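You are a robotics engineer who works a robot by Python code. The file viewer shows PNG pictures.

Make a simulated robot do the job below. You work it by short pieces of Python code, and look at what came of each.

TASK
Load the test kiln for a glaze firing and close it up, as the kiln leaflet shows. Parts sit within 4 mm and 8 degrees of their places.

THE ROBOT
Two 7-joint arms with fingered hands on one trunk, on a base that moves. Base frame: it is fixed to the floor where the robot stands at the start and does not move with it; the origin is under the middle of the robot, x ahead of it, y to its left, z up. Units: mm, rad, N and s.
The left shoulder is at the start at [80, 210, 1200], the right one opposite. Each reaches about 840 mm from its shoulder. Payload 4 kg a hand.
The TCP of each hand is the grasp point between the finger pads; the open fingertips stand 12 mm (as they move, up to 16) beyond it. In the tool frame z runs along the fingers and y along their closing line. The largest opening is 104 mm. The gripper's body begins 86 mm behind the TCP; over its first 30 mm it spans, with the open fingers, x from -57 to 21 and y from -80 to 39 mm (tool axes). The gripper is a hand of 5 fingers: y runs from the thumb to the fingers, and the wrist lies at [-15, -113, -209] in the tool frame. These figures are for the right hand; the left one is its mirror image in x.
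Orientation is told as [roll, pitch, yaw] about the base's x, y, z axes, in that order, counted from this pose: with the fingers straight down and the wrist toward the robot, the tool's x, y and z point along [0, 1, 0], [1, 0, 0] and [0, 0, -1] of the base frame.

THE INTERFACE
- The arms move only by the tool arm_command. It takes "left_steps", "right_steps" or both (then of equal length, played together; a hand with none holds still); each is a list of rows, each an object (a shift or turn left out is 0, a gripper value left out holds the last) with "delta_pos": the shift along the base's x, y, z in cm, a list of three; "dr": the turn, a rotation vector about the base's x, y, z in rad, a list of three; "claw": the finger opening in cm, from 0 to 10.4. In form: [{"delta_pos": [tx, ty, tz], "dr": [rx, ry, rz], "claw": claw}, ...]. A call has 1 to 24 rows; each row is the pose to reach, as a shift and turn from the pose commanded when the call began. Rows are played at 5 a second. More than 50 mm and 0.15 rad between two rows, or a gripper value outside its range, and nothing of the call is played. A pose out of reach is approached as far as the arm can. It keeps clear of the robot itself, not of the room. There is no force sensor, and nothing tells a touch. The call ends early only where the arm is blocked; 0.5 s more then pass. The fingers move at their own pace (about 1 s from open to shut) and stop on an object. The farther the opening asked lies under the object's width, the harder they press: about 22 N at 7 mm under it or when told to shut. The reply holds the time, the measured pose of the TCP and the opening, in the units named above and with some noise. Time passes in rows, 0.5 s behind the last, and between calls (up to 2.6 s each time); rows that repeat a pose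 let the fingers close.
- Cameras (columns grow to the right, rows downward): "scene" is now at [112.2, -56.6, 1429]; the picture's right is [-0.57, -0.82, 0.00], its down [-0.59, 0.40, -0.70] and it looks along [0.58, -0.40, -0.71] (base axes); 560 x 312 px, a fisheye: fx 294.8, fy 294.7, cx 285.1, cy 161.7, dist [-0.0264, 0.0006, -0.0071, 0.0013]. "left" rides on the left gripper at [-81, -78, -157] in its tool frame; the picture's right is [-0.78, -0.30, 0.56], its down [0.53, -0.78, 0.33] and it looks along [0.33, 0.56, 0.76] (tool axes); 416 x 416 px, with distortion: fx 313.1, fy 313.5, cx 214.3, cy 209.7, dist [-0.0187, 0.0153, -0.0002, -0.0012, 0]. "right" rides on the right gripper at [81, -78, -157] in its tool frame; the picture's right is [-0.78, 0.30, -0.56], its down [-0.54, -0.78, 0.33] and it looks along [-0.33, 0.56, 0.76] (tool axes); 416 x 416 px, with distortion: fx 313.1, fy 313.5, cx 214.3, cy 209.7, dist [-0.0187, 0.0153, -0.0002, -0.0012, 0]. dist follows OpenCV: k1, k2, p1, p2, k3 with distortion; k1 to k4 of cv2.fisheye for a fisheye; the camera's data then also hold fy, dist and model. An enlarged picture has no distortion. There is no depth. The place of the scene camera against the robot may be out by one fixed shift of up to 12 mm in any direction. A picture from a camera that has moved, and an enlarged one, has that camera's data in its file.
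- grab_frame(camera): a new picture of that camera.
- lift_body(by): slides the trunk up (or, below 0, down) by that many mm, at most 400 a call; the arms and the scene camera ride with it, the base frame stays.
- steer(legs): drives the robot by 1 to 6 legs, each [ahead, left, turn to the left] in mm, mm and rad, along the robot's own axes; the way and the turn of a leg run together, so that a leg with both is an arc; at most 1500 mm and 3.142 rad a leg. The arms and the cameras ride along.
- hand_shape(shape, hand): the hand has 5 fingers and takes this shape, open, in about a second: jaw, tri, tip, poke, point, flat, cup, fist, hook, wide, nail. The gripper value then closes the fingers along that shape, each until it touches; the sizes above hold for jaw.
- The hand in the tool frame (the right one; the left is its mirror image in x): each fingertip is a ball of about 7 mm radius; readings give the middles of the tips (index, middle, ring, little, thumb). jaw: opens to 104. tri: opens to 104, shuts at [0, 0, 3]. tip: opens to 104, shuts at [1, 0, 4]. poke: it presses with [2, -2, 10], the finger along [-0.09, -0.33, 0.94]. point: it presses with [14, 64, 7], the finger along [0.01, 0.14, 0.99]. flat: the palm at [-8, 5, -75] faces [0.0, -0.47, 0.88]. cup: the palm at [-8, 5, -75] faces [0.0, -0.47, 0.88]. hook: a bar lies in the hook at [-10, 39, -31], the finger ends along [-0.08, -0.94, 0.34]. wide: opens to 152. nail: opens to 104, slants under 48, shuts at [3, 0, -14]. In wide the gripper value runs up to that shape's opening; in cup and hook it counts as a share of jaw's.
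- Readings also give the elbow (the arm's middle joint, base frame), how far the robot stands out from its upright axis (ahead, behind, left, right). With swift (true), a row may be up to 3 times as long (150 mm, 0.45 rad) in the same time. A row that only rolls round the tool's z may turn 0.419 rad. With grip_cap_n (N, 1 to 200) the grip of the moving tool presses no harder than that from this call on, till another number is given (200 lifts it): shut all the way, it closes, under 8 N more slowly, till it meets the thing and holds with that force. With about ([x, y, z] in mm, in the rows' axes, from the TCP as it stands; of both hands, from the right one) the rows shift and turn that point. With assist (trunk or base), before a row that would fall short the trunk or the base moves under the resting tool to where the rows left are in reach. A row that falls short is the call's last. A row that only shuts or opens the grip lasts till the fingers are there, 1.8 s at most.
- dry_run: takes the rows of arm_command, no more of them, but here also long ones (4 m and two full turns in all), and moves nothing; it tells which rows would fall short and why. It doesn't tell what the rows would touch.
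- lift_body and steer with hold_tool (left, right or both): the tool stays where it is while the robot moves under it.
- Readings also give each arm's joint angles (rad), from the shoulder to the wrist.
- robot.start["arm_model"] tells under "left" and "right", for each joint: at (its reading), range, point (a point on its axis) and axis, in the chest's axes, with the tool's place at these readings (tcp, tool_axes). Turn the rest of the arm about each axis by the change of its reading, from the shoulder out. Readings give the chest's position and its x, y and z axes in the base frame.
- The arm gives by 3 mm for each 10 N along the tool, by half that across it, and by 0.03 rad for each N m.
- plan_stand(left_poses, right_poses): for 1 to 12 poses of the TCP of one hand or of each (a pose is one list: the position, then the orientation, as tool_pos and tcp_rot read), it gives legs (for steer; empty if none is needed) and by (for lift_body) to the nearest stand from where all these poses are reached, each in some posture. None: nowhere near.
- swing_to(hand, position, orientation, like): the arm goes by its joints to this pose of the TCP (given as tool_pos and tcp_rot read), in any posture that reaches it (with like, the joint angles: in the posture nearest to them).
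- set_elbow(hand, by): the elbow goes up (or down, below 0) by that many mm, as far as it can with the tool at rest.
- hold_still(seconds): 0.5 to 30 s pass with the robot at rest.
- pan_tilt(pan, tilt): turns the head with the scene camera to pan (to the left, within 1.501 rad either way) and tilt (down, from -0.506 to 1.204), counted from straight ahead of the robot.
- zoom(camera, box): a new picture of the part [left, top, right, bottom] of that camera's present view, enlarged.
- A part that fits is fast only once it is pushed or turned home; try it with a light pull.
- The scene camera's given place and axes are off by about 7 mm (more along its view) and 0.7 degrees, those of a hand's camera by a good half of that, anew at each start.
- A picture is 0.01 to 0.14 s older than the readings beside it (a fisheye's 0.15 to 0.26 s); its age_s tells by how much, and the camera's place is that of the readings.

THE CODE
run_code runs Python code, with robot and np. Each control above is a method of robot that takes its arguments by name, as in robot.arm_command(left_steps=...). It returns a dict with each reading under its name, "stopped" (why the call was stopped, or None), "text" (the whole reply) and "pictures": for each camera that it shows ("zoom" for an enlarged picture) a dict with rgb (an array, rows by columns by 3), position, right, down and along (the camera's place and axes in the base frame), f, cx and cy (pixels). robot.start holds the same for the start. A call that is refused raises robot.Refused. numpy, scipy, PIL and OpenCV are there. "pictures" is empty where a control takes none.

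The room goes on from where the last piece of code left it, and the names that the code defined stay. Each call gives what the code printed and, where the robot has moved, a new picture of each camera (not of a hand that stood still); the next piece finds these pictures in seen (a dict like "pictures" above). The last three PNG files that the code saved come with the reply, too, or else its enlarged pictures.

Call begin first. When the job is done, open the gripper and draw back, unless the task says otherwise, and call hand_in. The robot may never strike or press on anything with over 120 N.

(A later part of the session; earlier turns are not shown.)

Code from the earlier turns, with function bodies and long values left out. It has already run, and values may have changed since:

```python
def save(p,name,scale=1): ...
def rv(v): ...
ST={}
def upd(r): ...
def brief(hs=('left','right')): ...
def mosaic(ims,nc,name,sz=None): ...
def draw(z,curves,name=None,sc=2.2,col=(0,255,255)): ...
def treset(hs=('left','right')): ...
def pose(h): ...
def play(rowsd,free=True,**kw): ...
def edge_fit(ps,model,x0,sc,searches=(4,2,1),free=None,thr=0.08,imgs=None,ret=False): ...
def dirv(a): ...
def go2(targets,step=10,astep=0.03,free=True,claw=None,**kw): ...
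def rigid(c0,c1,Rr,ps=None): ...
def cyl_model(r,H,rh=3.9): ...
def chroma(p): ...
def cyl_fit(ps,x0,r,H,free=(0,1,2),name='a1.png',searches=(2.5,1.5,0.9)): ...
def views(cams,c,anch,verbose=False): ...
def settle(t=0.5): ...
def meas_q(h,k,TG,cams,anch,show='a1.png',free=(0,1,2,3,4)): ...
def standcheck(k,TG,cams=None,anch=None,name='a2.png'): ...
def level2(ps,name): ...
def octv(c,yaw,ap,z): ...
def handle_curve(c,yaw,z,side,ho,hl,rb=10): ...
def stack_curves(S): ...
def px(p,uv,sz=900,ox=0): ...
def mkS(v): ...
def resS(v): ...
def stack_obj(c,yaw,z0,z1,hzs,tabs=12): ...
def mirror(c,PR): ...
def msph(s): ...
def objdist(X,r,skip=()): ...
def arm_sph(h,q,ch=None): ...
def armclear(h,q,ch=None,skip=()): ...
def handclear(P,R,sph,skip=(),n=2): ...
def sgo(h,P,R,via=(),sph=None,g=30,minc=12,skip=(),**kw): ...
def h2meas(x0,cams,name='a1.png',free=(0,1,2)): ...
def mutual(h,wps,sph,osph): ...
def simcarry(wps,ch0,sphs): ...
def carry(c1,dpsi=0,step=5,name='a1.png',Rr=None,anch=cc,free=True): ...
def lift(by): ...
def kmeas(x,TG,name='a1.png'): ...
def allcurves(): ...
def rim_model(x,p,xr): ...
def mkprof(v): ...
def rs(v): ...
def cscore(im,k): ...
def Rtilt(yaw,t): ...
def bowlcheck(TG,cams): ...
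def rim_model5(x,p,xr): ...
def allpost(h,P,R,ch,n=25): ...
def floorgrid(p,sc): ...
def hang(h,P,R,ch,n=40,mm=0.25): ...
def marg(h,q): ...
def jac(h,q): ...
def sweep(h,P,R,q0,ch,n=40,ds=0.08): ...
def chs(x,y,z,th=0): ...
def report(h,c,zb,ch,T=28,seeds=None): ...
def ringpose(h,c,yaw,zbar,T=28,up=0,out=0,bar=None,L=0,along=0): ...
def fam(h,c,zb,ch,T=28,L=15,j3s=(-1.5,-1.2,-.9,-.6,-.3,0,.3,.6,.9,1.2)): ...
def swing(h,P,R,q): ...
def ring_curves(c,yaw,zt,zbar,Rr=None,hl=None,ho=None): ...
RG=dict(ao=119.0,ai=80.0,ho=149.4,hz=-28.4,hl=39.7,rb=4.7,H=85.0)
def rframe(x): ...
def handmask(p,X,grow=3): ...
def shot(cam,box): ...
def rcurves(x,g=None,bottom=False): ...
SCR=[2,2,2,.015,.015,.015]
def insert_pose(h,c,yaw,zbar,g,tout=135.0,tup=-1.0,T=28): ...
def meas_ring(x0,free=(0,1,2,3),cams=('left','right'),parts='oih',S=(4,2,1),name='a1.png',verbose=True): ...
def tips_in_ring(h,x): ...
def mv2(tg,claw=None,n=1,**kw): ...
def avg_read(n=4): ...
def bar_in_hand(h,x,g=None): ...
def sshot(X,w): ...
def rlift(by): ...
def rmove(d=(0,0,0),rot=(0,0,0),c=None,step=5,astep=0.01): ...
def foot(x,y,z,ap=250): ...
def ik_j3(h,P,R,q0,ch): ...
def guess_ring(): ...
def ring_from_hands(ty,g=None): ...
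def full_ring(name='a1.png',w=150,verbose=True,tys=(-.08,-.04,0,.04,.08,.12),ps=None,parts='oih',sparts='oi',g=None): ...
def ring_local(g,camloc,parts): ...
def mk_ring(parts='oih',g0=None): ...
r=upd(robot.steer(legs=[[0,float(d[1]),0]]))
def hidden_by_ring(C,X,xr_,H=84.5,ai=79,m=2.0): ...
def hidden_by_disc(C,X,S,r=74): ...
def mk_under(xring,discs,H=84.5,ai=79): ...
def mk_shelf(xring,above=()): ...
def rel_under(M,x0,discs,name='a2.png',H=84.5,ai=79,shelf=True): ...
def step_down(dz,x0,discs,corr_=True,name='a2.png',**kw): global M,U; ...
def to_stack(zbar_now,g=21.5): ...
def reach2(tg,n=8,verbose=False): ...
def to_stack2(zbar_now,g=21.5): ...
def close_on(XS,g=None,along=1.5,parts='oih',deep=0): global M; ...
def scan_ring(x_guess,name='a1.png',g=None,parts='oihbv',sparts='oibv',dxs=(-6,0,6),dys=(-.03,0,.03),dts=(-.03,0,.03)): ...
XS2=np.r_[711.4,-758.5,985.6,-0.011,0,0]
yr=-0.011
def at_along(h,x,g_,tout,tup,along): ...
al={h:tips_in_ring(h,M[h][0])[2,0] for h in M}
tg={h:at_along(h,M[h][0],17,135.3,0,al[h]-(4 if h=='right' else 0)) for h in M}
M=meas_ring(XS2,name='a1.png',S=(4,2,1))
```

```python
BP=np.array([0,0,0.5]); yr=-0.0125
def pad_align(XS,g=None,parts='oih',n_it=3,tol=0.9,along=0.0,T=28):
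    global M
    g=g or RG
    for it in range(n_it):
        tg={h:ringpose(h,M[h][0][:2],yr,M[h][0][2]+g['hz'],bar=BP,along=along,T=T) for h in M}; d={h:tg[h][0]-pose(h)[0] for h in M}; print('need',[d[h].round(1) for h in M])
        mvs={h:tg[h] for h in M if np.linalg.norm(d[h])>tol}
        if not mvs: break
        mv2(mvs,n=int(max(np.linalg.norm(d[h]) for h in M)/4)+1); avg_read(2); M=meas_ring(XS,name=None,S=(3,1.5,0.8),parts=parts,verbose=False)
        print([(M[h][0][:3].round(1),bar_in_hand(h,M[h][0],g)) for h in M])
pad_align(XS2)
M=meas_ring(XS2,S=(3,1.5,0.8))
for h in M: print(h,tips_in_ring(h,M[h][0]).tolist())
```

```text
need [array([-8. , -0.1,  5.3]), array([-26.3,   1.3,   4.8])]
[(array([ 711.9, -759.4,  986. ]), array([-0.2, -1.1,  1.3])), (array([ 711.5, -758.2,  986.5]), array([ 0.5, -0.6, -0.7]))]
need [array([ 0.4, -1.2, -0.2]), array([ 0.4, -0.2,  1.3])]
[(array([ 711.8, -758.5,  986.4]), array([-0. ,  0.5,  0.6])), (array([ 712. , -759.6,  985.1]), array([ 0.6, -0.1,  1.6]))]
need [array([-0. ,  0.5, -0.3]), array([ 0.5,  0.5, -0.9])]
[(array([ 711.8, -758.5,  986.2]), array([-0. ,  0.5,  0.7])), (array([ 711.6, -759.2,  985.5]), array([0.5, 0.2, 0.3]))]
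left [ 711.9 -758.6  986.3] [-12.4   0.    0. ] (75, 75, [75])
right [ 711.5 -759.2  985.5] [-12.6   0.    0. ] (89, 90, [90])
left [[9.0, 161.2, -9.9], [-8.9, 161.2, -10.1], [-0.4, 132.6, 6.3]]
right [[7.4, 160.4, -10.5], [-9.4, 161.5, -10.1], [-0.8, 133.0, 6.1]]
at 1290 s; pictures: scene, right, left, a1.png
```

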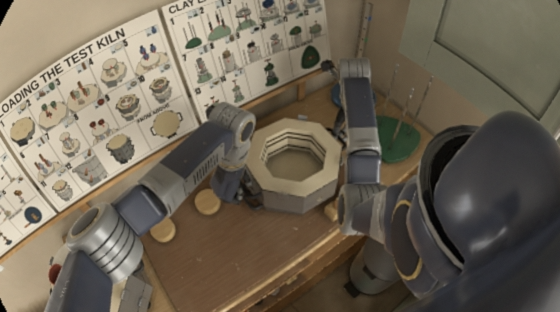

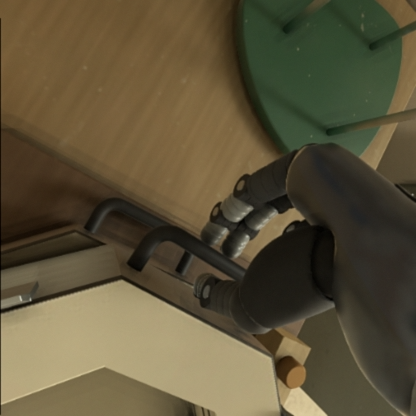

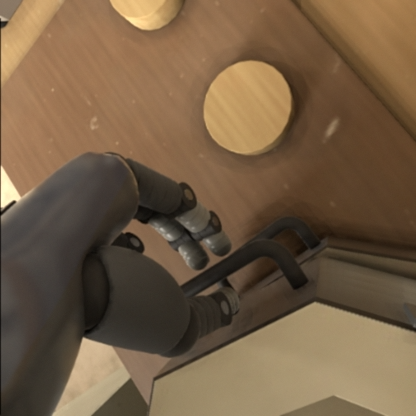

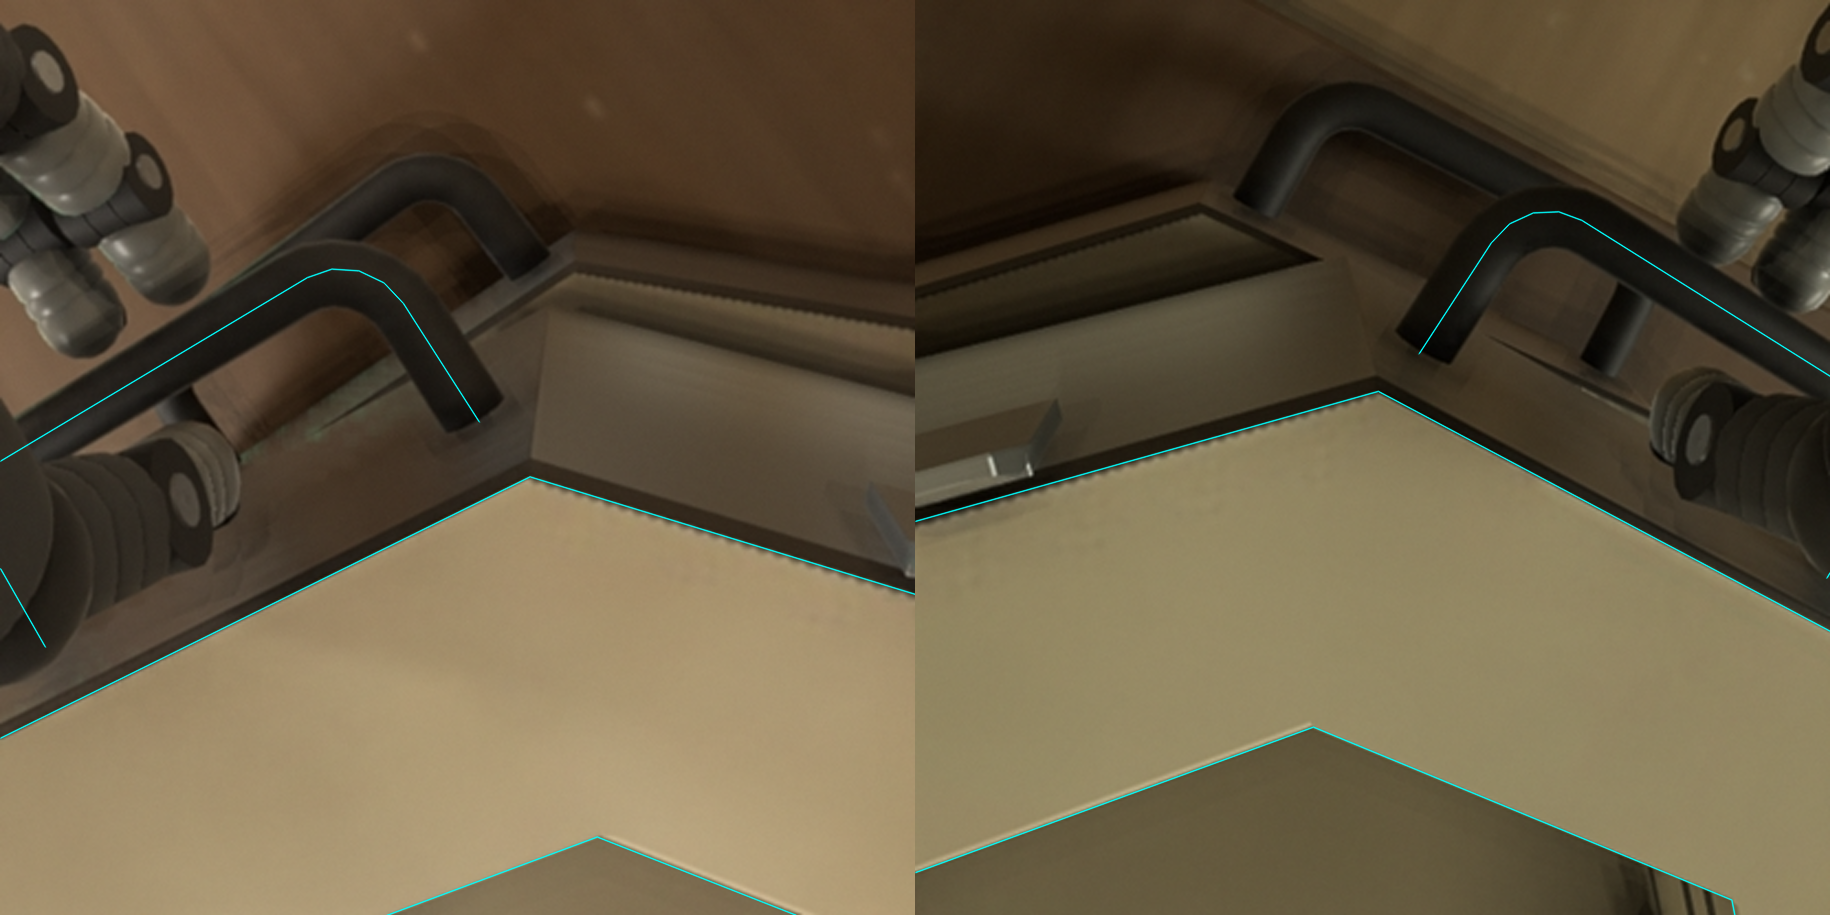

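```python
play({'left':[{'claw':0.9}]*2,'right':[{'claw':0.9}]*2}); 
play({'left':[{'claw':0.1}]*3,'right':[{'claw':0.1}]*3},grip_cap_n=30); avg_read(3)
M=meas_ring(XS2,S=(3,1.5,0.8),name=None)
for h in M: print(h,ST[h+'_finger_gap'],ST[h+'_fingertips'],'bar',bar_in_hand(h,M[h][0]))
BH={h:bar_in_hand(h,M[h][0]) for h in('left','right')}; Pb={h:pose(h)[0] for h in BH}
if all(-4<BH[h][2]<3.5 and ST[h+'_finger_gap']>3 for h in BH):
    rlift(7); avg_read(3); print([(pose(h)[0]-Pb[h]).round(1) for h in BH])
    M=full_ring(parts='oih',sparts='oiv',tys=(-.02,.01,.04)); print(ST['left_fingertips'],ST['right_fingertips'])
```

```text
left [ 711.9 -758.5  985.6] [-10.6   0.    0. ] (68, 70, [70])
right [ 711.1 -758.8  985.7] [-13.3   0.    0. ] (86, 88, [88])
left 9.5 [[-7.3, 8.7, 3.6], [7.8, 10.3, 2.2], [24.7, -4.6, -65.8], [37.6, -4.6, -70.8], [0.6, -8.6, 2.0]] bar [-0.   2.4 -0.3]
right 8.6 [[8.5, 8.2, 2.6], [-8.7, 8.8, 1.6], [-25.0, -3.7, -65.2], [-37.1, -5.5, -70.1], [0.0, -9.7, 1.9]] bar [ 0.5  0.7 -0.6]
[array([-0.1, -0.1,  4.4]), array([-0.1,  1.3,  2.6])]
hands [ 712.3 -758.3  988.4] [-13.8   5.1  15.1] (151, 154, [70, 84])
scene [ 713.6 -759.2  989. ] [-13.5   3.6  11.8] (196, 214, [214])
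left [ 712.5 -758.5  987.8] [-10.5   7.6  10.5] (66, 69, [69]) bar [-0.1  2.8  0.5]
right [ 711.9 -757.9  986.8] [-12.6  -4.6  13.6] (83, 84, [84]) bar [0.8 1.5 0.2]
[[-7.5, 9.9, 2.7], [7.8, 10.3, 2.2], [24.7, -4.6, -65.8], [37.6, -4.6, -70.8], [0.6, -8.6, 2.0]] [[8.1, 8.6, 2.2], [-9.3, 9.8, 3.3], [-25.0, -3.7, -65.2], [-37.1, -5.5, -70.1], [-0.2, -9.3, 1.8]]
at 1297 s; pictures: scene, right, left, a1.png
```

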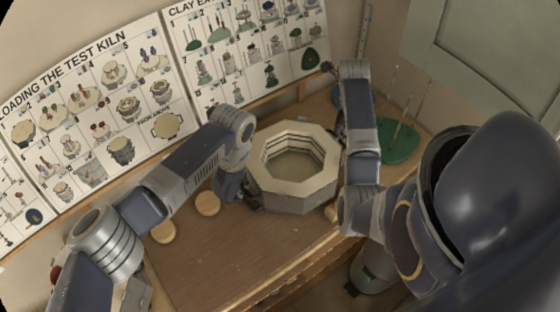

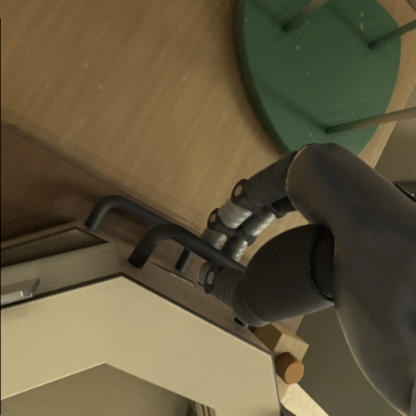

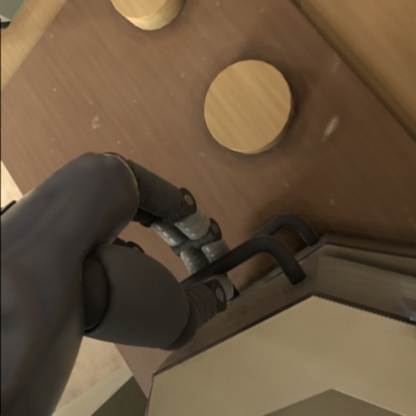

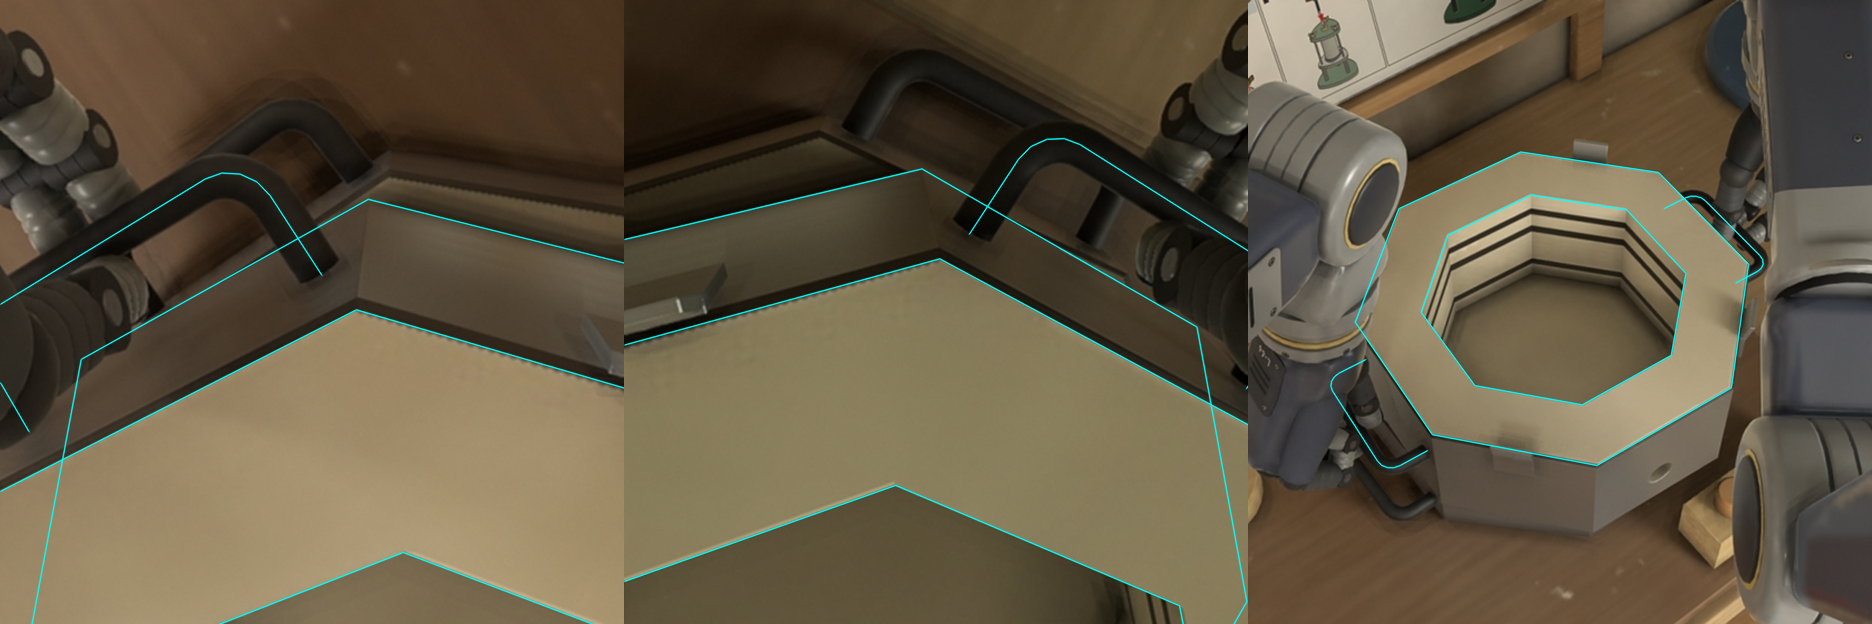

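```python
rlift(7); avg_read(2)
BH={h:bar_in_hand(h,M[h][0]) for h in('left','right')}
M=full_ring(parts='oih',sparts='oiv',tys=(.0,.03),name=None); 
for k in range(2):
    settle(10); avg_read(2)
    M=full_ring(parts='oih',sparts='oiv',tys=(.0,.03)); print(ST['left_finger_gap'],ST['right_finger_gap'],ST['left_fingertips'],ST['right_fingertips'])
```

```text
hands [ 713.7 -758.3  994.3] [-19.9   5.8  61.7] (85, 87, [72, 15])
scene [ 715.8 -759.8  995. ] [-18.    2.   41.7] (187, 213, [213])
left [ 714.1 -758.4  993.9] [-14.9   8.1  50.3] (69, 72, [72]) bar [-1.2  2.9  0.6]
right [ 714.6 -757.2  998.2] [-26.3  15.2  35.8] (18, 18, [18]) bar [ 0.8  1.4 -0.6]
hands [ 710.2 -760.4  978.7] [-37.3  96.5  68.9] (47, 55, [39, 16])
scene [ 721.4 -765.5  959.2] [-21.4  74.5  72.7] (77, 110, [110])
left [ 712.6 -759.   990.1] [-21.5  26.4  36.9] (35, 37, [37]) bar [-1.   3.2  1.7]
right [ 714.9 -758.1 1000.8] [-35.9  55.5  42.1] (24, 24, [24]) bar [-0.7  2.4  2.5]
7.4 7.9 [[-8.9, 9.6, 2.8], [7.8, 10.3, 2.2], [24.7, -4.6, -65.8], [37.6, -4.6, -70.8], [-1.6, -8.7, 1.8]] [[7.2, 9.2, 3.2], [-9.4, 9.9, 3.0], [-25.0, -3.7, -65.2], [-37.1, -5.5, -70.1], [-1.9, -8.3, 2.8]]
hands [ 714.1 -758.2  994.3] [-14.8   4.3  60.1] (81, 85, [69, 16])
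scene [ 716.6 -759.6  995.1] [-13.1   1.   49. ] (197, 211, [211])
left [ 714.5 -758.3  994. ] [-10.5   6.1  50.9] (68, 69, [69]) bar [-0.7  2.7  0.9]
right [ 716.5 -758.8  991. ] [-28.6 -29.7  84.6] (15, 17, [17]) bar [ 1.2  3.7 -1.6]
7.5 7.2 [[-7.6, 9.9, 3.6], [7.8, 10.3, 2.2], [24.7, -4.6, -65.8], [37.6, -4.6, -70.8], [-1.5, -9.3, 1.6]] [[9.1, 9.8, 3.3], [-6.5, 9.2, 2.1], [-25.0, -3.7, -65.2], [-37.1, -5.5, -70.1], [0.8, -10.1, 3.1]]
at 1321 s; pictures: scene, right, left, a1.png
```

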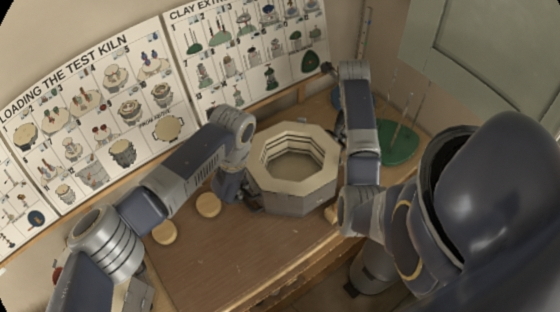

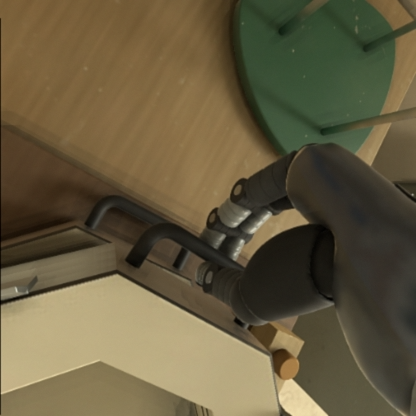

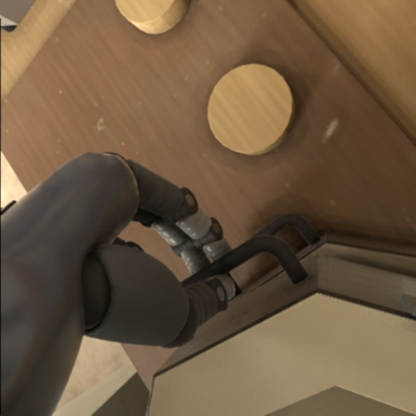

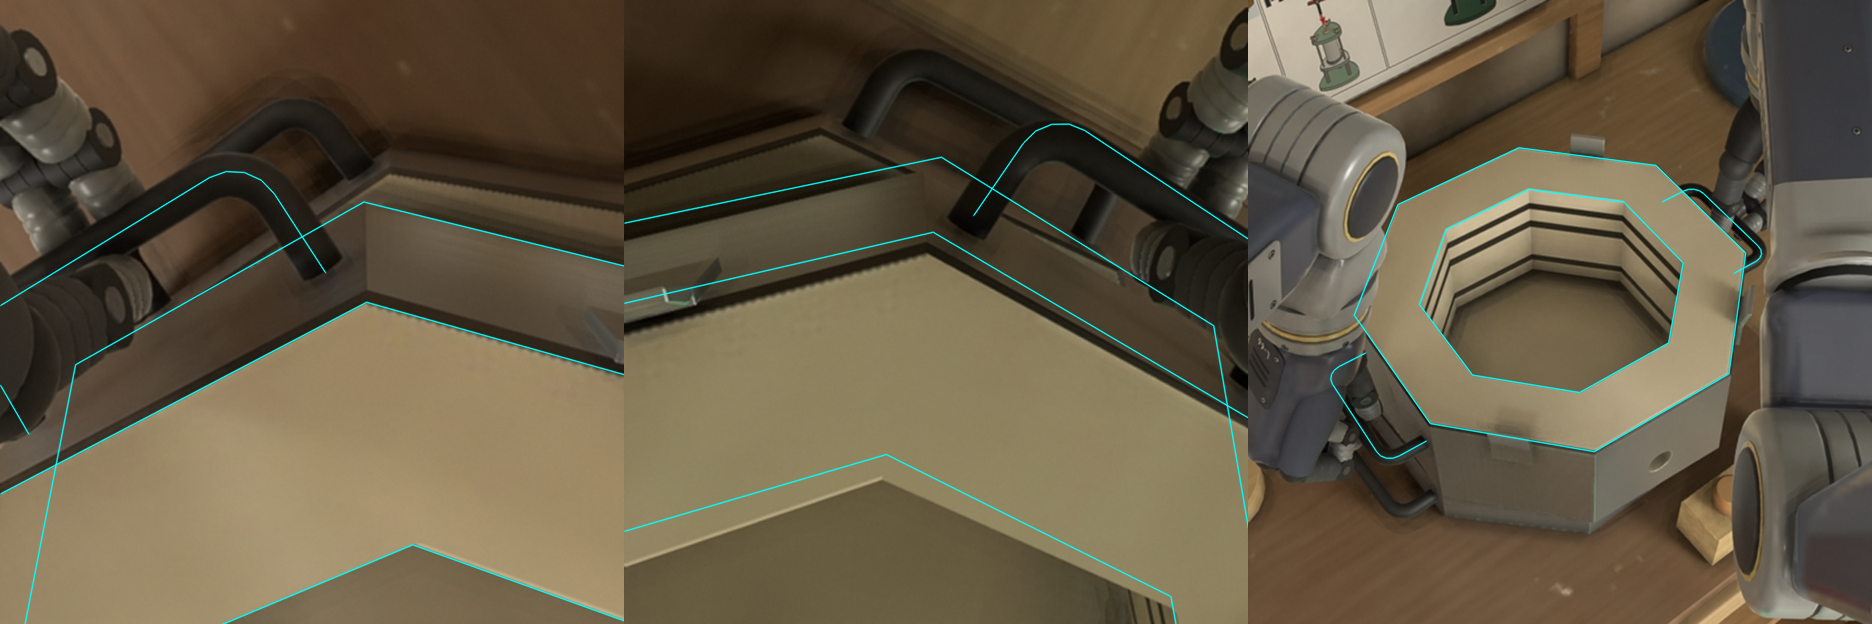

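```python
BH={'left':np.array([-0.7,2.7,0.9]),'right':np.array([0.8,1.5,0.4])}
M=full_ring(parts='oih',sparts='oiv',tys=(.03,.06),name=None)
rlift(10); avg_read(3)
M=full_ring(parts='oihbv',sparts='oibv',tys=(.03,.06,.09,.12)); print(ST['left_finger_gap'],ST['right_finger_gap'],ST['left_fingertips'],ST['right_fingertips'])
```

```text
hands [ 714.3 -756.6  996.7] [-15.9   9.4  42.5] (109, 128, [42, 86])
scene [ 716.2 -759.4  995.4] [-13.7   0.8  49.4] (192, 212, [212])
left [ 715.  -757.5  992.8] [-8.7 36.5 37.4] (53, 55, [55]) bar [-1.4  2.6 -2.9]
right [ 714.  -756.2  994.7] [-13.6  -4.6  47.6] (87, 87, [87]) bar [1.9 1.  0.3]
hands [ 716.9 -758.7 1007.7] [-8.6  2.6 91.6] (195, 229, [107, 122])
scene [ 717.6 -759.4 1008.6] [-12.3   6.6  89.9] (199, 246, [246])
left [ 716.8 -759.  1006.5] [-9.   7.2 94.3] (100, 106, [106]) bar [-1.   2.7  1.3]
right [ 716.9 -758.3 1006.9] [-12.4   1.7  89.1] (107, 121, [121]) bar [2.8 2.  1.2]
7.4 6.7 [[-7.6, 9.9, 3.6], [7.8, 10.3, 2.2], [24.7, -4.6, -65.8], [37.6, -4.6, -70.8], [-1.5, -9.3, 1.6]] [[11.0, 10.0, 4.2], [-9.6, 10.6, 3.0], [-25.0, -3.7, -65.2], [-37.1, -5.5, -70.1], [3.0, -8.9, 2.3]]
at 1323 s; pictures: scene, right, left, a1.png
```

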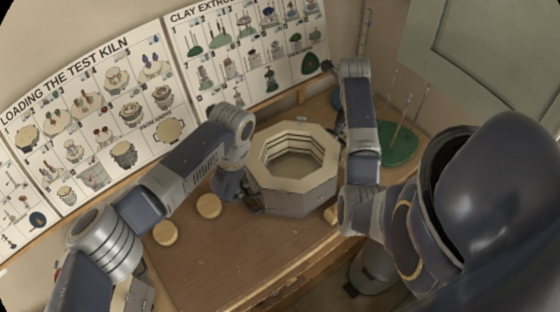

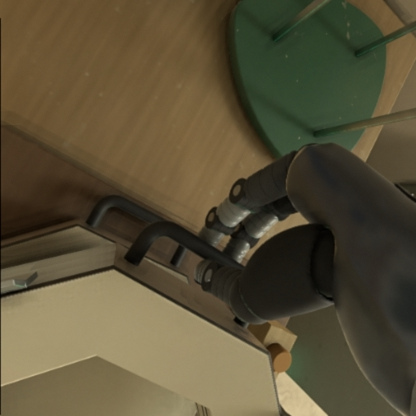

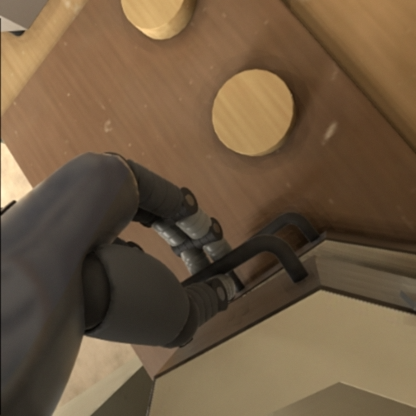

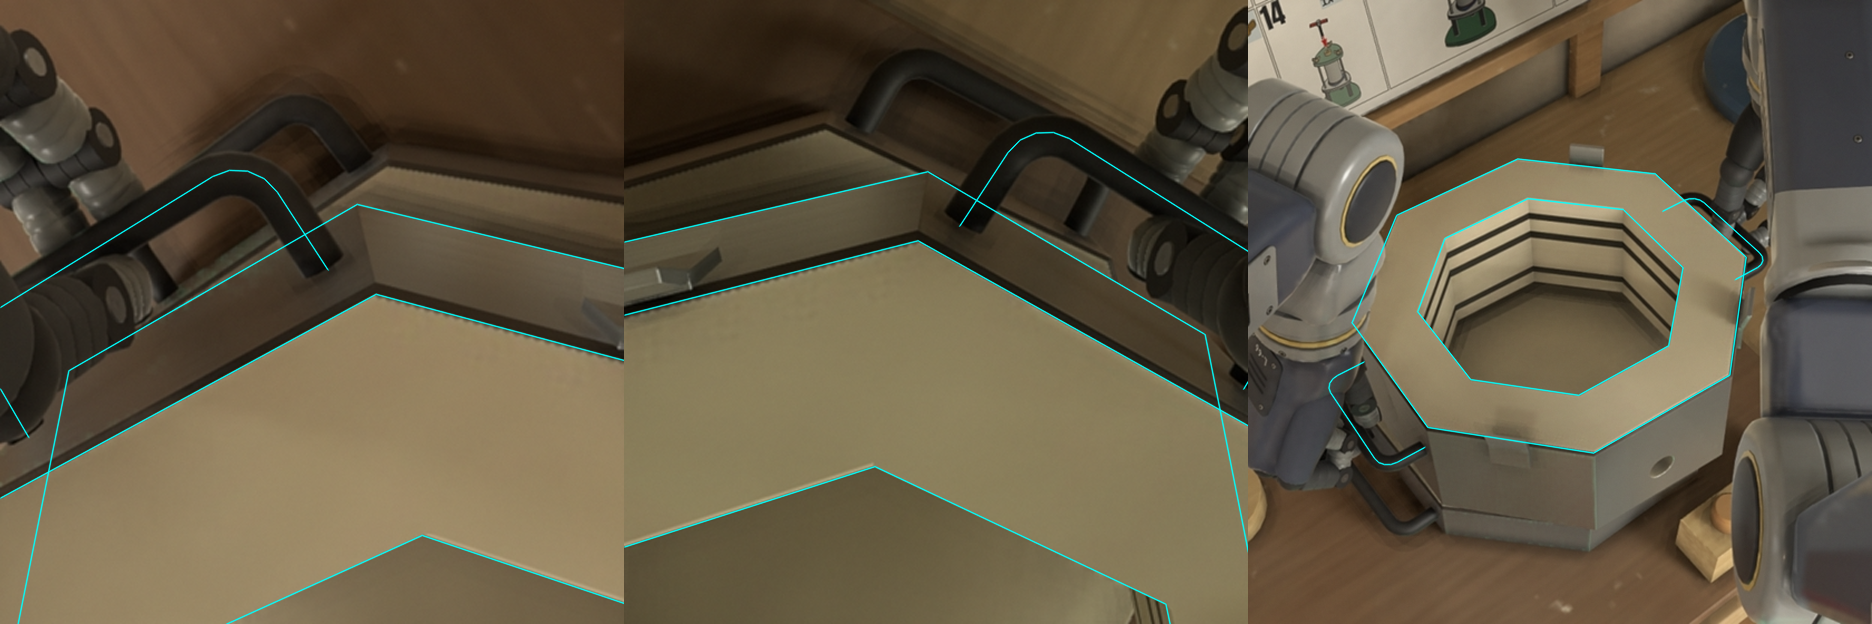

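```python
def quick(tys,n=1):
    global M,BH
    for k in range(n):
        avg_read(2); M=full_ring(parts='oihbv',sparts='oibv',tys=tys,name=None,verbose=False); b={h:bar_in_hand(h,M[h][0]) for h in('left','right')}
        print(ST['t'],M['both'][0][:3].round(1),(M['both'][0][3:]*1000).round(0),'pitch l,r,s',[round(M[k][0][5]*1000) for k in('left','right','scene')],b['left'],b['right'],ST['left_finger_gap'],ST['right_finger_gap'])
        if all(np.linalg.norm(b[h]-BH[h])<3 for h in b): BH={h:(b[h]+BH[h])/2 for h in b}
BH={'left':np.array([-1.0,2.7,1.3]),'right':np.array([2.6,2.0,1.2])}
quick((.06,.09,.12),2)
rmove((0,0,0),rot=(0,-0.08,0),astep=0.008)
quick((-.02,.01,.04,.07),3)
```

```text
1324.2 [ 716.4 -758.7 1007.9] [-11.   3.  72.] pitch l,r,s [71, 72, 77] [-1.   2.7  1.3] [2.6 2.1 1.2] 7.4 6.7
1325.2 [ 715.2 -758.6 1007.9] [-14.   2.  52.] pitch l,r,s [51, 52, 61] [-1.   2.7  1.3] [1.7 1.9 0.9] 7.4 7.3
1328.6 [ 712.9 -757.5 1008. ] [-13.   1. -15.] pitch l,r,s [-14, -15, -30] [-0.3  2.8  1.1] [2.  1.5 0.9] 7.6 6.9
1329.7 [ 712.6 -757.4 1008.4] [-13.  -2. -26.] pitch l,r,s [-26, -25, -26] [-0.3  2.8  1.3] [1.8 1.2 0.2] 7.6 7.9
1330.7 [ 711.7 -757.5 1008.4] [-12.  -2. -40.] pitch l,r,s [-39, -40, -41] [0.2 2.9 1.1] [1.6 1.1 0. ] 7.9 7.6
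at 1331 s; pictures: scene, right, left, 2918_zoom.png, 2919_zoom.png, 2921_zoom.png
```

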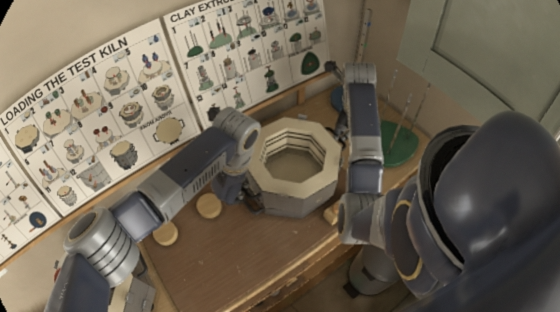

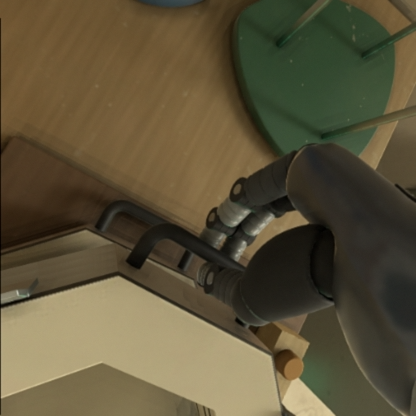

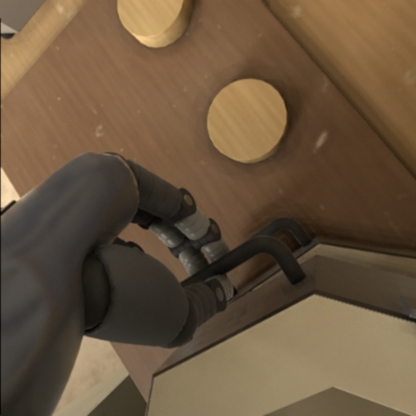

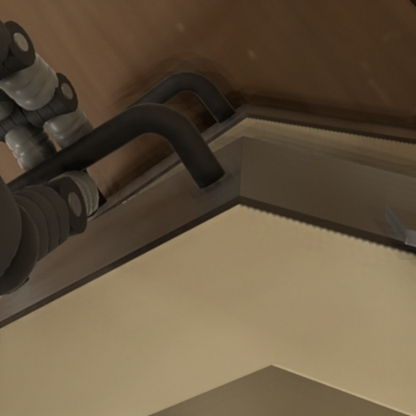

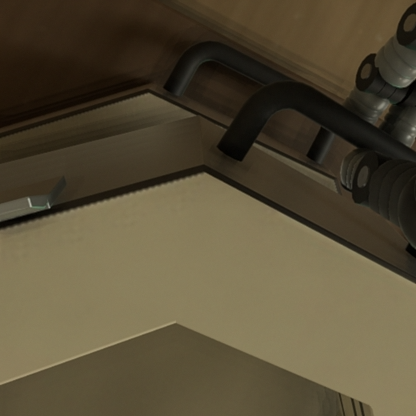

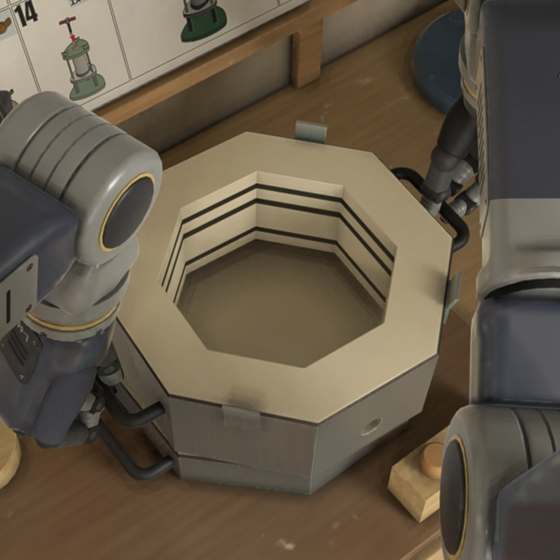

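```python
def watch(n,dt=1.0):
    x=M['left'][0]
    for k in range(n):
        settle(dt); treset(('left',)); p=shot('left',[176,176,416,416]); best=None
        for d in(0,-.03,.03):
            xx,i=edge_fit([p],mk_ring('oihbv'),ring_from_hands(x[5]+d),SCR,(2.5,1.2),thr=0.06)
            if best is None or i[0]>best[1][0]: best=(xx,i)
        x=best[0]; print(ST['t'],round(x[5]*1000),best[1][0],bar_in_hand('left',x),ST['left_fingertips'][0],ST['left_fingertips'][4],ST['right_fingertips'][0],ST['right_fingertips'][1],ST['right_fingertips'][4])
watch(16)
save(shot('left',[176,176,416,416]),'a1.png')
```

```text
1331.7 -37 90 [0.3 2.9 1.2] [-7.4, 9.9, 2.9] [0.4, -9.3, 2.6] [8.5, 9.3, 3.6] [-8.6, 9.2, 3.6] [0.1, -10.1, 1.6]
1332.7 -37 86 [0.2 2.9 1.2] [-7.4, 9.9, 2.9] [0.4, -9.3, 2.6] [8.5, 9.3, 3.6] [-8.6, 9.2, 3.6] [0.1, -10.1, 1.6]
1333.7 -32 90 [0.  2.7 1.1] [-7.4, 9.9, 2.9] [0.4, -9.3, 2.6] [8.5, 9.3, 3.6] [-8.6, 9.2, 3.6] [0.1, -10.1, 1.6]
1334.7 12 100 [-0.2  2.7  1.3] [-7.4, 9.9, 2.9] [0.4, -9.3, 2.6] [6.3, 10.1, 3.3] [-8.6, 9.2, 3.6] [1.2, -8.5, 1.2]
1335.7 10 101 [-0.2  2.7  1.2] [-7.4, 9.9, 2.9] [0.4, -9.3, 2.6] [6.3, 10.1, 3.3] [-8.6, 9.2, 3.6] [1.2, -8.5, 1.2]
1336.7 6 101 [-0.2  2.7  1.2] [-7.4, 9.9, 2.9] [0.4, -9.3, 2.6] [6.3, 10.1, 3.3] [-8.6, 9.2, 3.6] [1.2, -8.5, 1.2]
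1337.7 6 102 [-0.2  2.7  1.2] [-7.4, 9.9, 2.9] [0.4, -9.3, 2.6] [6.3, 10.1, 3.3] [-8.6, 9.2, 3.6] [1.2, -8.5, 1.2]
1338.7 0 102 [-0.2  2.7  1.2] [-7.4, 9.9, 2.9] [0.4, -9.3, 2.6] [7.1, 8.7, 2.8] [-8.6, 9.2, 3.6] [1.2, -8.5, 1.2]
1339.7 -37 91 [-0.4  2.8  1.4] [-9.3, 10.1, 2.6] [0.4, -9.3, 2.6] [7.1, 8.7, 2.8] [-8.6, 9.2, 3.6] [-1.9, -8.7, 2.4]
1340.7 -20 91 [-0.3  2.9  1.8] [-7.8, 10.5, 4.0] [0.4, -9.3, 2.6] [7.1, 8.7, 2.8] [-8.6, 9.2, 3.6] [-1.9, -8.7, 2.4]
1341.7 -21 96 [-0.8  2.8  1.7] [-9.5, 10.1, 3.7] [-1.2, -8.9, 1.9] [7.1, 8.7, 2.8] [-8.6, 9.2, 3.6] [-1.9, -8.7, 2.4]
1342.7 -21 93 [-0.7  2.7  1.7] [-9.5, 10.1, 3.7] [-1.2, -8.9, 1.9] [7.1, 8.7, 2.8] [-8.6, 9.2, 3.6] [-1.9, -8.7, 2.4]
1343.7 -33 89 [-0.6  2.7  1.6] [-10.4, 10.2, 2.8] [-1.2, -8.9, 1.9] [8.7, 8.7, 3.5] [-8.6, 9.2, 3.6] [-1.1, -8.7, 2.5]
1344.7 -26 88 [-0.7  2.7  1.6] [-10.4, 10.2, 2.8] [-1.2, -8.9, 1.9] [8.7, 8.7, 3.5] [-8.6, 9.2, 3.6] [-1.1, -8.7, 2.5]
1345.7 -21 93 [-0.6  2.7  1.4] [-8.2, 10.5, 3.0] [-1.2, -8.9, 1.9] [10.5, 8.9, 2.9] [-8.6, 9.2, 3.6] [-1.1, -8.7, 2.5]
1346.7 -21 96 [-0.5  2.7  1.3] [-8.2, 10.5, 3.0] [-1.2, -8.9, 1.9] [10.5, 8.9, 2.9] [-8.6, 9.2, 3.6] [-1.1, -8.7, 2.5]
at 1347 s; pictures: scene, a1.png
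```

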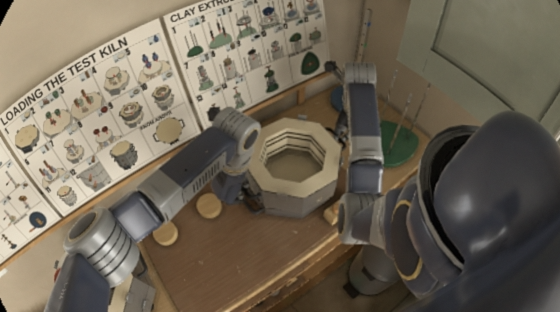

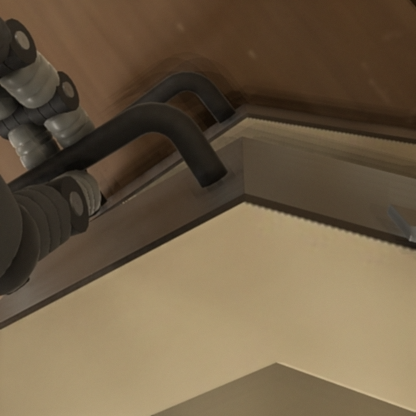

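```python
TY=(-.06,-.03,0,.03,.06)
rmove((0,0,0),rot=(0,0.012,0))
print(ST['chest position']); rlift(float(1463-ST['chest position'][2])); quick(TY)
r=upd(robot.steer(legs=[[0,100,0]])); assert not r['stopped']; treset(); quick(TY); brief()
M=full_ring(parts='oihbv',sparts='oibv',tys=TY)
```

```text
[246.5, -453.4, 1388.3]
1349.9 [ 712.7 -758.6 1080.7] [-15.  -0.  -7.] pitch l,r,s [-7, -6, -3] [0.1 2.8 2.1] [1.  1.4 0.7] 7.6 7.7
Traceback (most recent call last):
  File "code265", line 4, in <module>
    r=upd(robot.steer(legs=[[0,100,0]])); assert not r['stopped']; treset(); quick(TY); brief()
                                                 ^^^^^^^^^^^^^^^^
AssertionError
at 1354 s; pictures: scene, right, left, 2961_zoom.png, 2962_zoom.png, 2964_zoom.png
```

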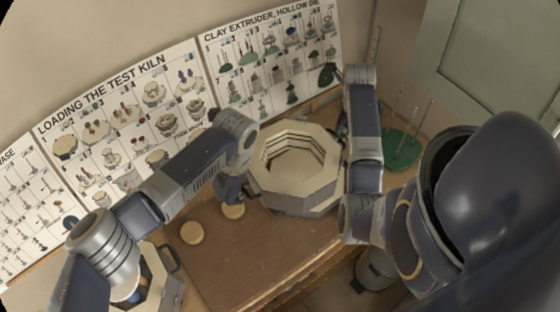

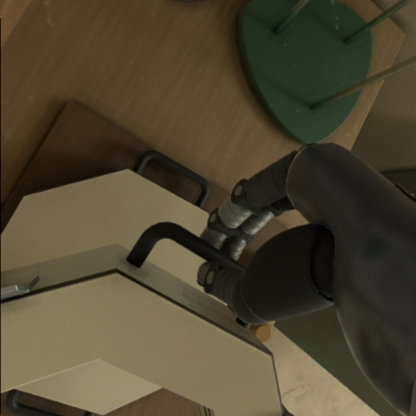

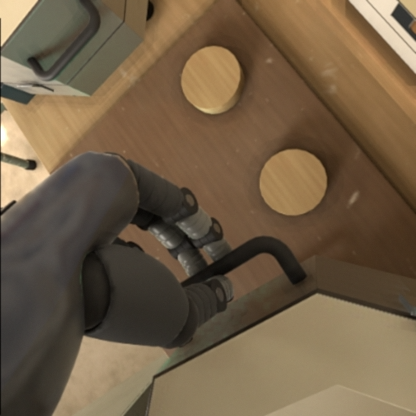

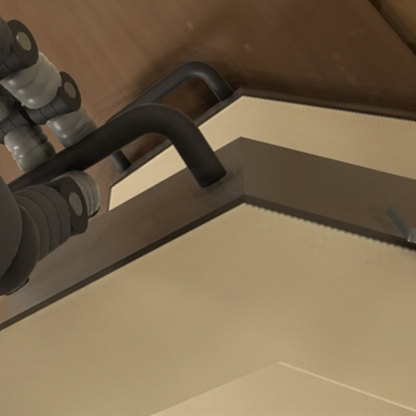

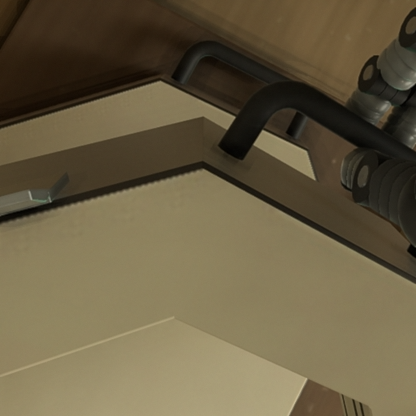

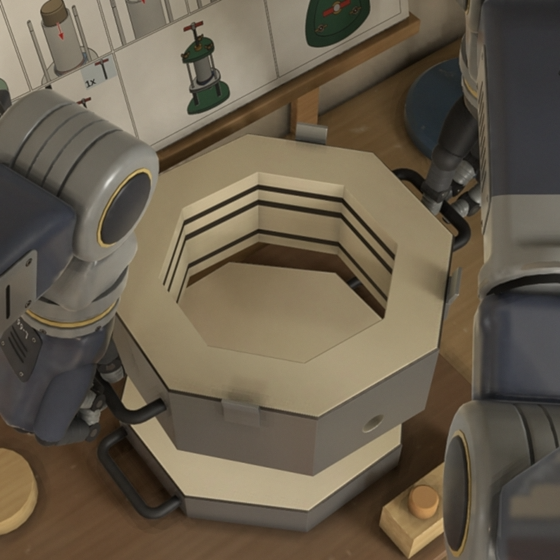

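```python
print(ST['stopped']); print(ST['text'][:1500]); treset(); brief()
M=full_ring(parts='oihbv',sparts='oibv',tys=TY)
for h in('left','right'): print(armclear(h,np.array(ST[h+'_joint angles'])))
```

```text
stopped in leg 1: the robot was blocked (the scanner: something stands in the base's way); the commanded pose is now the measured one
t: 1353.7
left_tool_pos: [714.3, -546.5, 1053.0]
left_tcp_rot: [-0.073, 0.49, 1.526]
left_finger_gap: 7.7
left_shape: tri
left_fingertips: [[-8.2, 10.5, 3.0], [10.1, 9.5, 1.6], [24.7, -4.6, -65.8], [37.6, -4.6, -70.8], [-0.2, -8.6, 2.1]]
left_joint angles: [-0.431, 1.11, -1.267, 0.744, 0.916, -1.532, 2.71]
left_elbow: [567.1, -266.3, 1330.5]
right_tool_pos: [708.7, -842.9, 1051.7]
right_tcp_rot: [0.08, 0.489, -1.548]
right_finger_gap: 7.3
right_shape: tri
right_fingertips: [[8.3, 8.5, 2.9], [-6.5, 9.2, 3.2], [-25.0, -3.7, -65.2], [-37.1, -5.5, -70.1], [0.4, -9.5, 2.2]]
right_joint angles: [0.557, 0.553, 0.087, 1.264, -0.133, -1.663, 0.944]
right_elbow: [443.0, -667.8, 1201.6]
trunk travel left (down, up): [-840.0, 0.0]
robot x, y, heading: [241.7, -384.0, 0.008]
stands out: [496.0, 270.0, 292.0, 539.0]
chest position: [246.5, -389.3, 1465.9]
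chest axes: [[0.9999, 0.0095, -0.0043], [-0.0095, 1.0, 0.0025], [0.0043, -0.0025, 1.0]]
head pan, tilt: [-0.599, 0.949]
stopped in leg 1: the robot was blocked (the scanner: something stands in the base's way); the commanded pose is now the measured one
left [714.3, -546.5, 1053.0] [-0.073, 0.49, 1.526] gap 7.7 q [-0.431, 1.11, -1.267, 0.744, 0.916, -1.532, 2.71] elb [567.1, -266.3, 1330.5]
right [708.7, -842.9, 1051.7] [0.08, 0.489, -1.548] gap 7.3 q [0.557, 0.553, 0.087, 1.264, -0.133, -1.663, 0.944] elb [443.0, -667.8, 1201.6]
t 1353.7 base [241.7, -384.0, 0.008] chest [246.5, -389.3, 1465.9] stopped stopped in leg 1: the robot was blocked (the scanner: something stands in the base's way); the commanded pose is now the measured one
hands [ 712.8 -694.7 1080.6] [-11.4  -0.2  -5. ] (184, 201, [93, 108])
scene [ 714.7 -695.8 1082.3] [-11.    5.6  -0.7] (187, 212, [212])
left [ 713.2 -694.9 1080.2] [-7.2  2.6 -5.5] (87, 93, [93]) bar [0.2 2.7 1.8]
right [ 712.8 -694.7 1080.7] [-11.7  -1.7  -2.5] (105, 108, [108]) bar [1.6 1.6 0.5]
(158, 'leaflet')
(78, 'cabinet')
at 1354 s; pictures: a1.png
```

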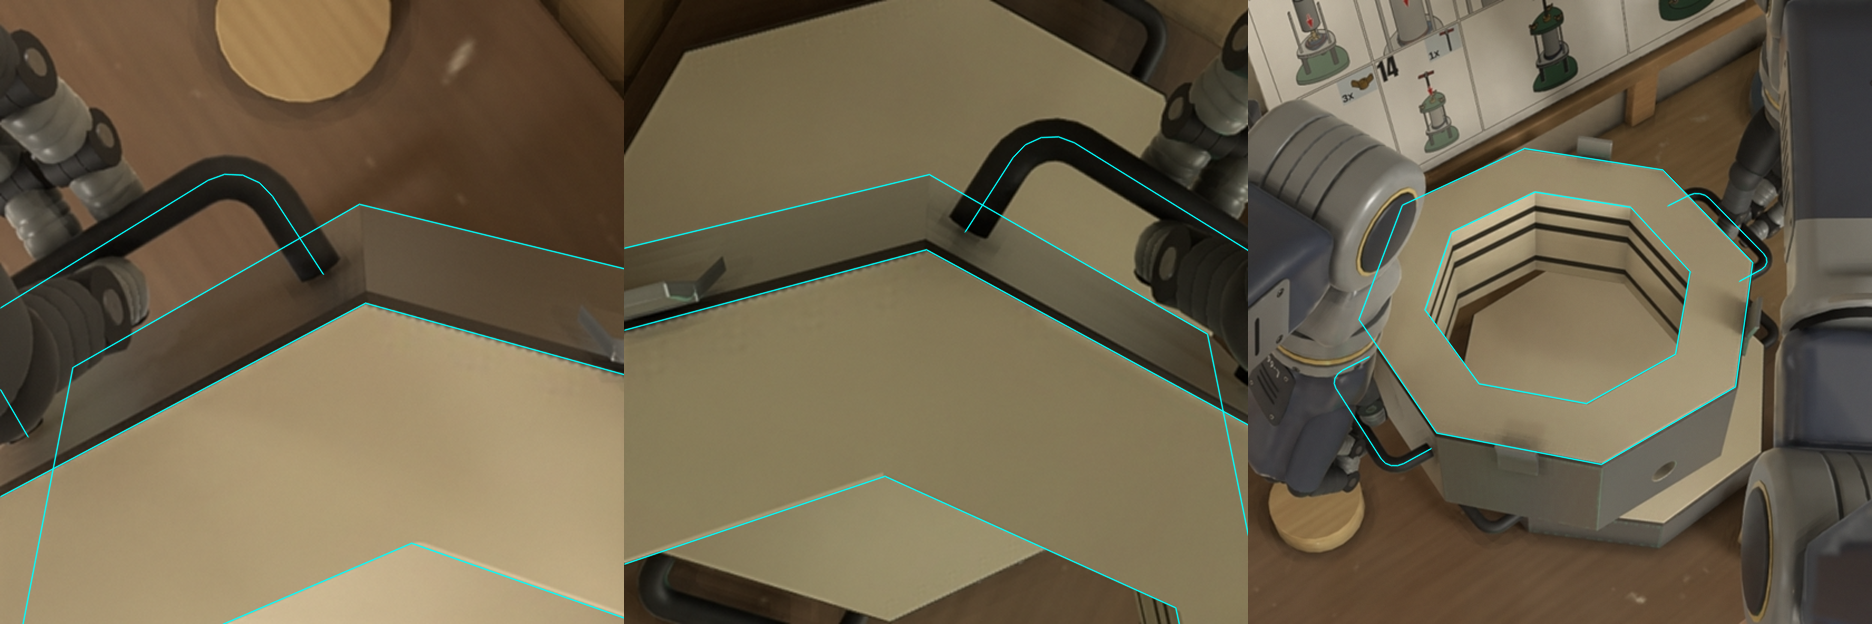

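```python
def rmove(d=(0,0,0),rot=(0,0,0),c=None,step=5,astep=0.01):
    ps={h:pose(h) for h in('left','right')}; c=(ps['left'][0]+ps['right'][0])/2 if c is None else np.array(c)
    tg=rigid(c,c+np.array(d,float),rv(rot),ps); n=max(1,int(np.ceil(max(np.linalg.norm(d)/step,np.linalg.norm(rot)/astep))))
    if n>3: assert reach2(tg,n=min(n,8))
    go2([tg],step=step,astep=astep,free=False)
def drive(ax,ly,th=0):
    r=upd(robot.steer(legs=[[float(ax),float(ly),float(th)]])); treset(); assert not r['stopped'],r['stopped']
def ok_grip(): assert all(BH[h][2]<3.3 and abs(BH[h][0])<7 for h in BH) and abs(M['both'][0][5])<0.09,(BH,M['both'][0])
drive(-60,20); quick(TY); ok_grip()
rmove((40,100,35),rot=(0,0,0.035),step=8); quick(TY); ok_grip(); brief()
M=full_ring(parts='oihbv',sparts='oibv',tys=TY,verbose=False)
```

```text
1356.3 [ 651.1 -675.8 1081. ] [ -7.   0. -12.] pitch l,r,s [-15, -9, -8] [0.1 2.6 1.5] [1.7 1.7 0.3] 7.8 7.3
1360.9 [ 690.1 -574.8 1115.8] [23.  0. 11.] pitch l,r,s [9, 14, 15] [0.1 2.7 1.7] [0.8 1.6 0.4] 7.9 7.5
left [685.8, -427.8, 1087.9] [-0.07, 0.491, 1.563] gap 7.9 q [-0.082, 1.082, -1.281, 1.059, 0.881, -1.667, 2.66] elb [519.4, -159.6, 1322.4]
right [692.1, -723.0, 1085.9] [0.075, 0.491, -1.519] gap 7.5 q [0.333, 0.578, 0.037, 1.349, -0.143, -1.801, 1.161] elb [399.5, -623.1, 1206.2]
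t 1360.9 base [177.1, -368.6, 0.002] chest [185.0, -368.9, 1465.5] stopped None
at 1361 s; pictures: scene, right, left, a1.png
```

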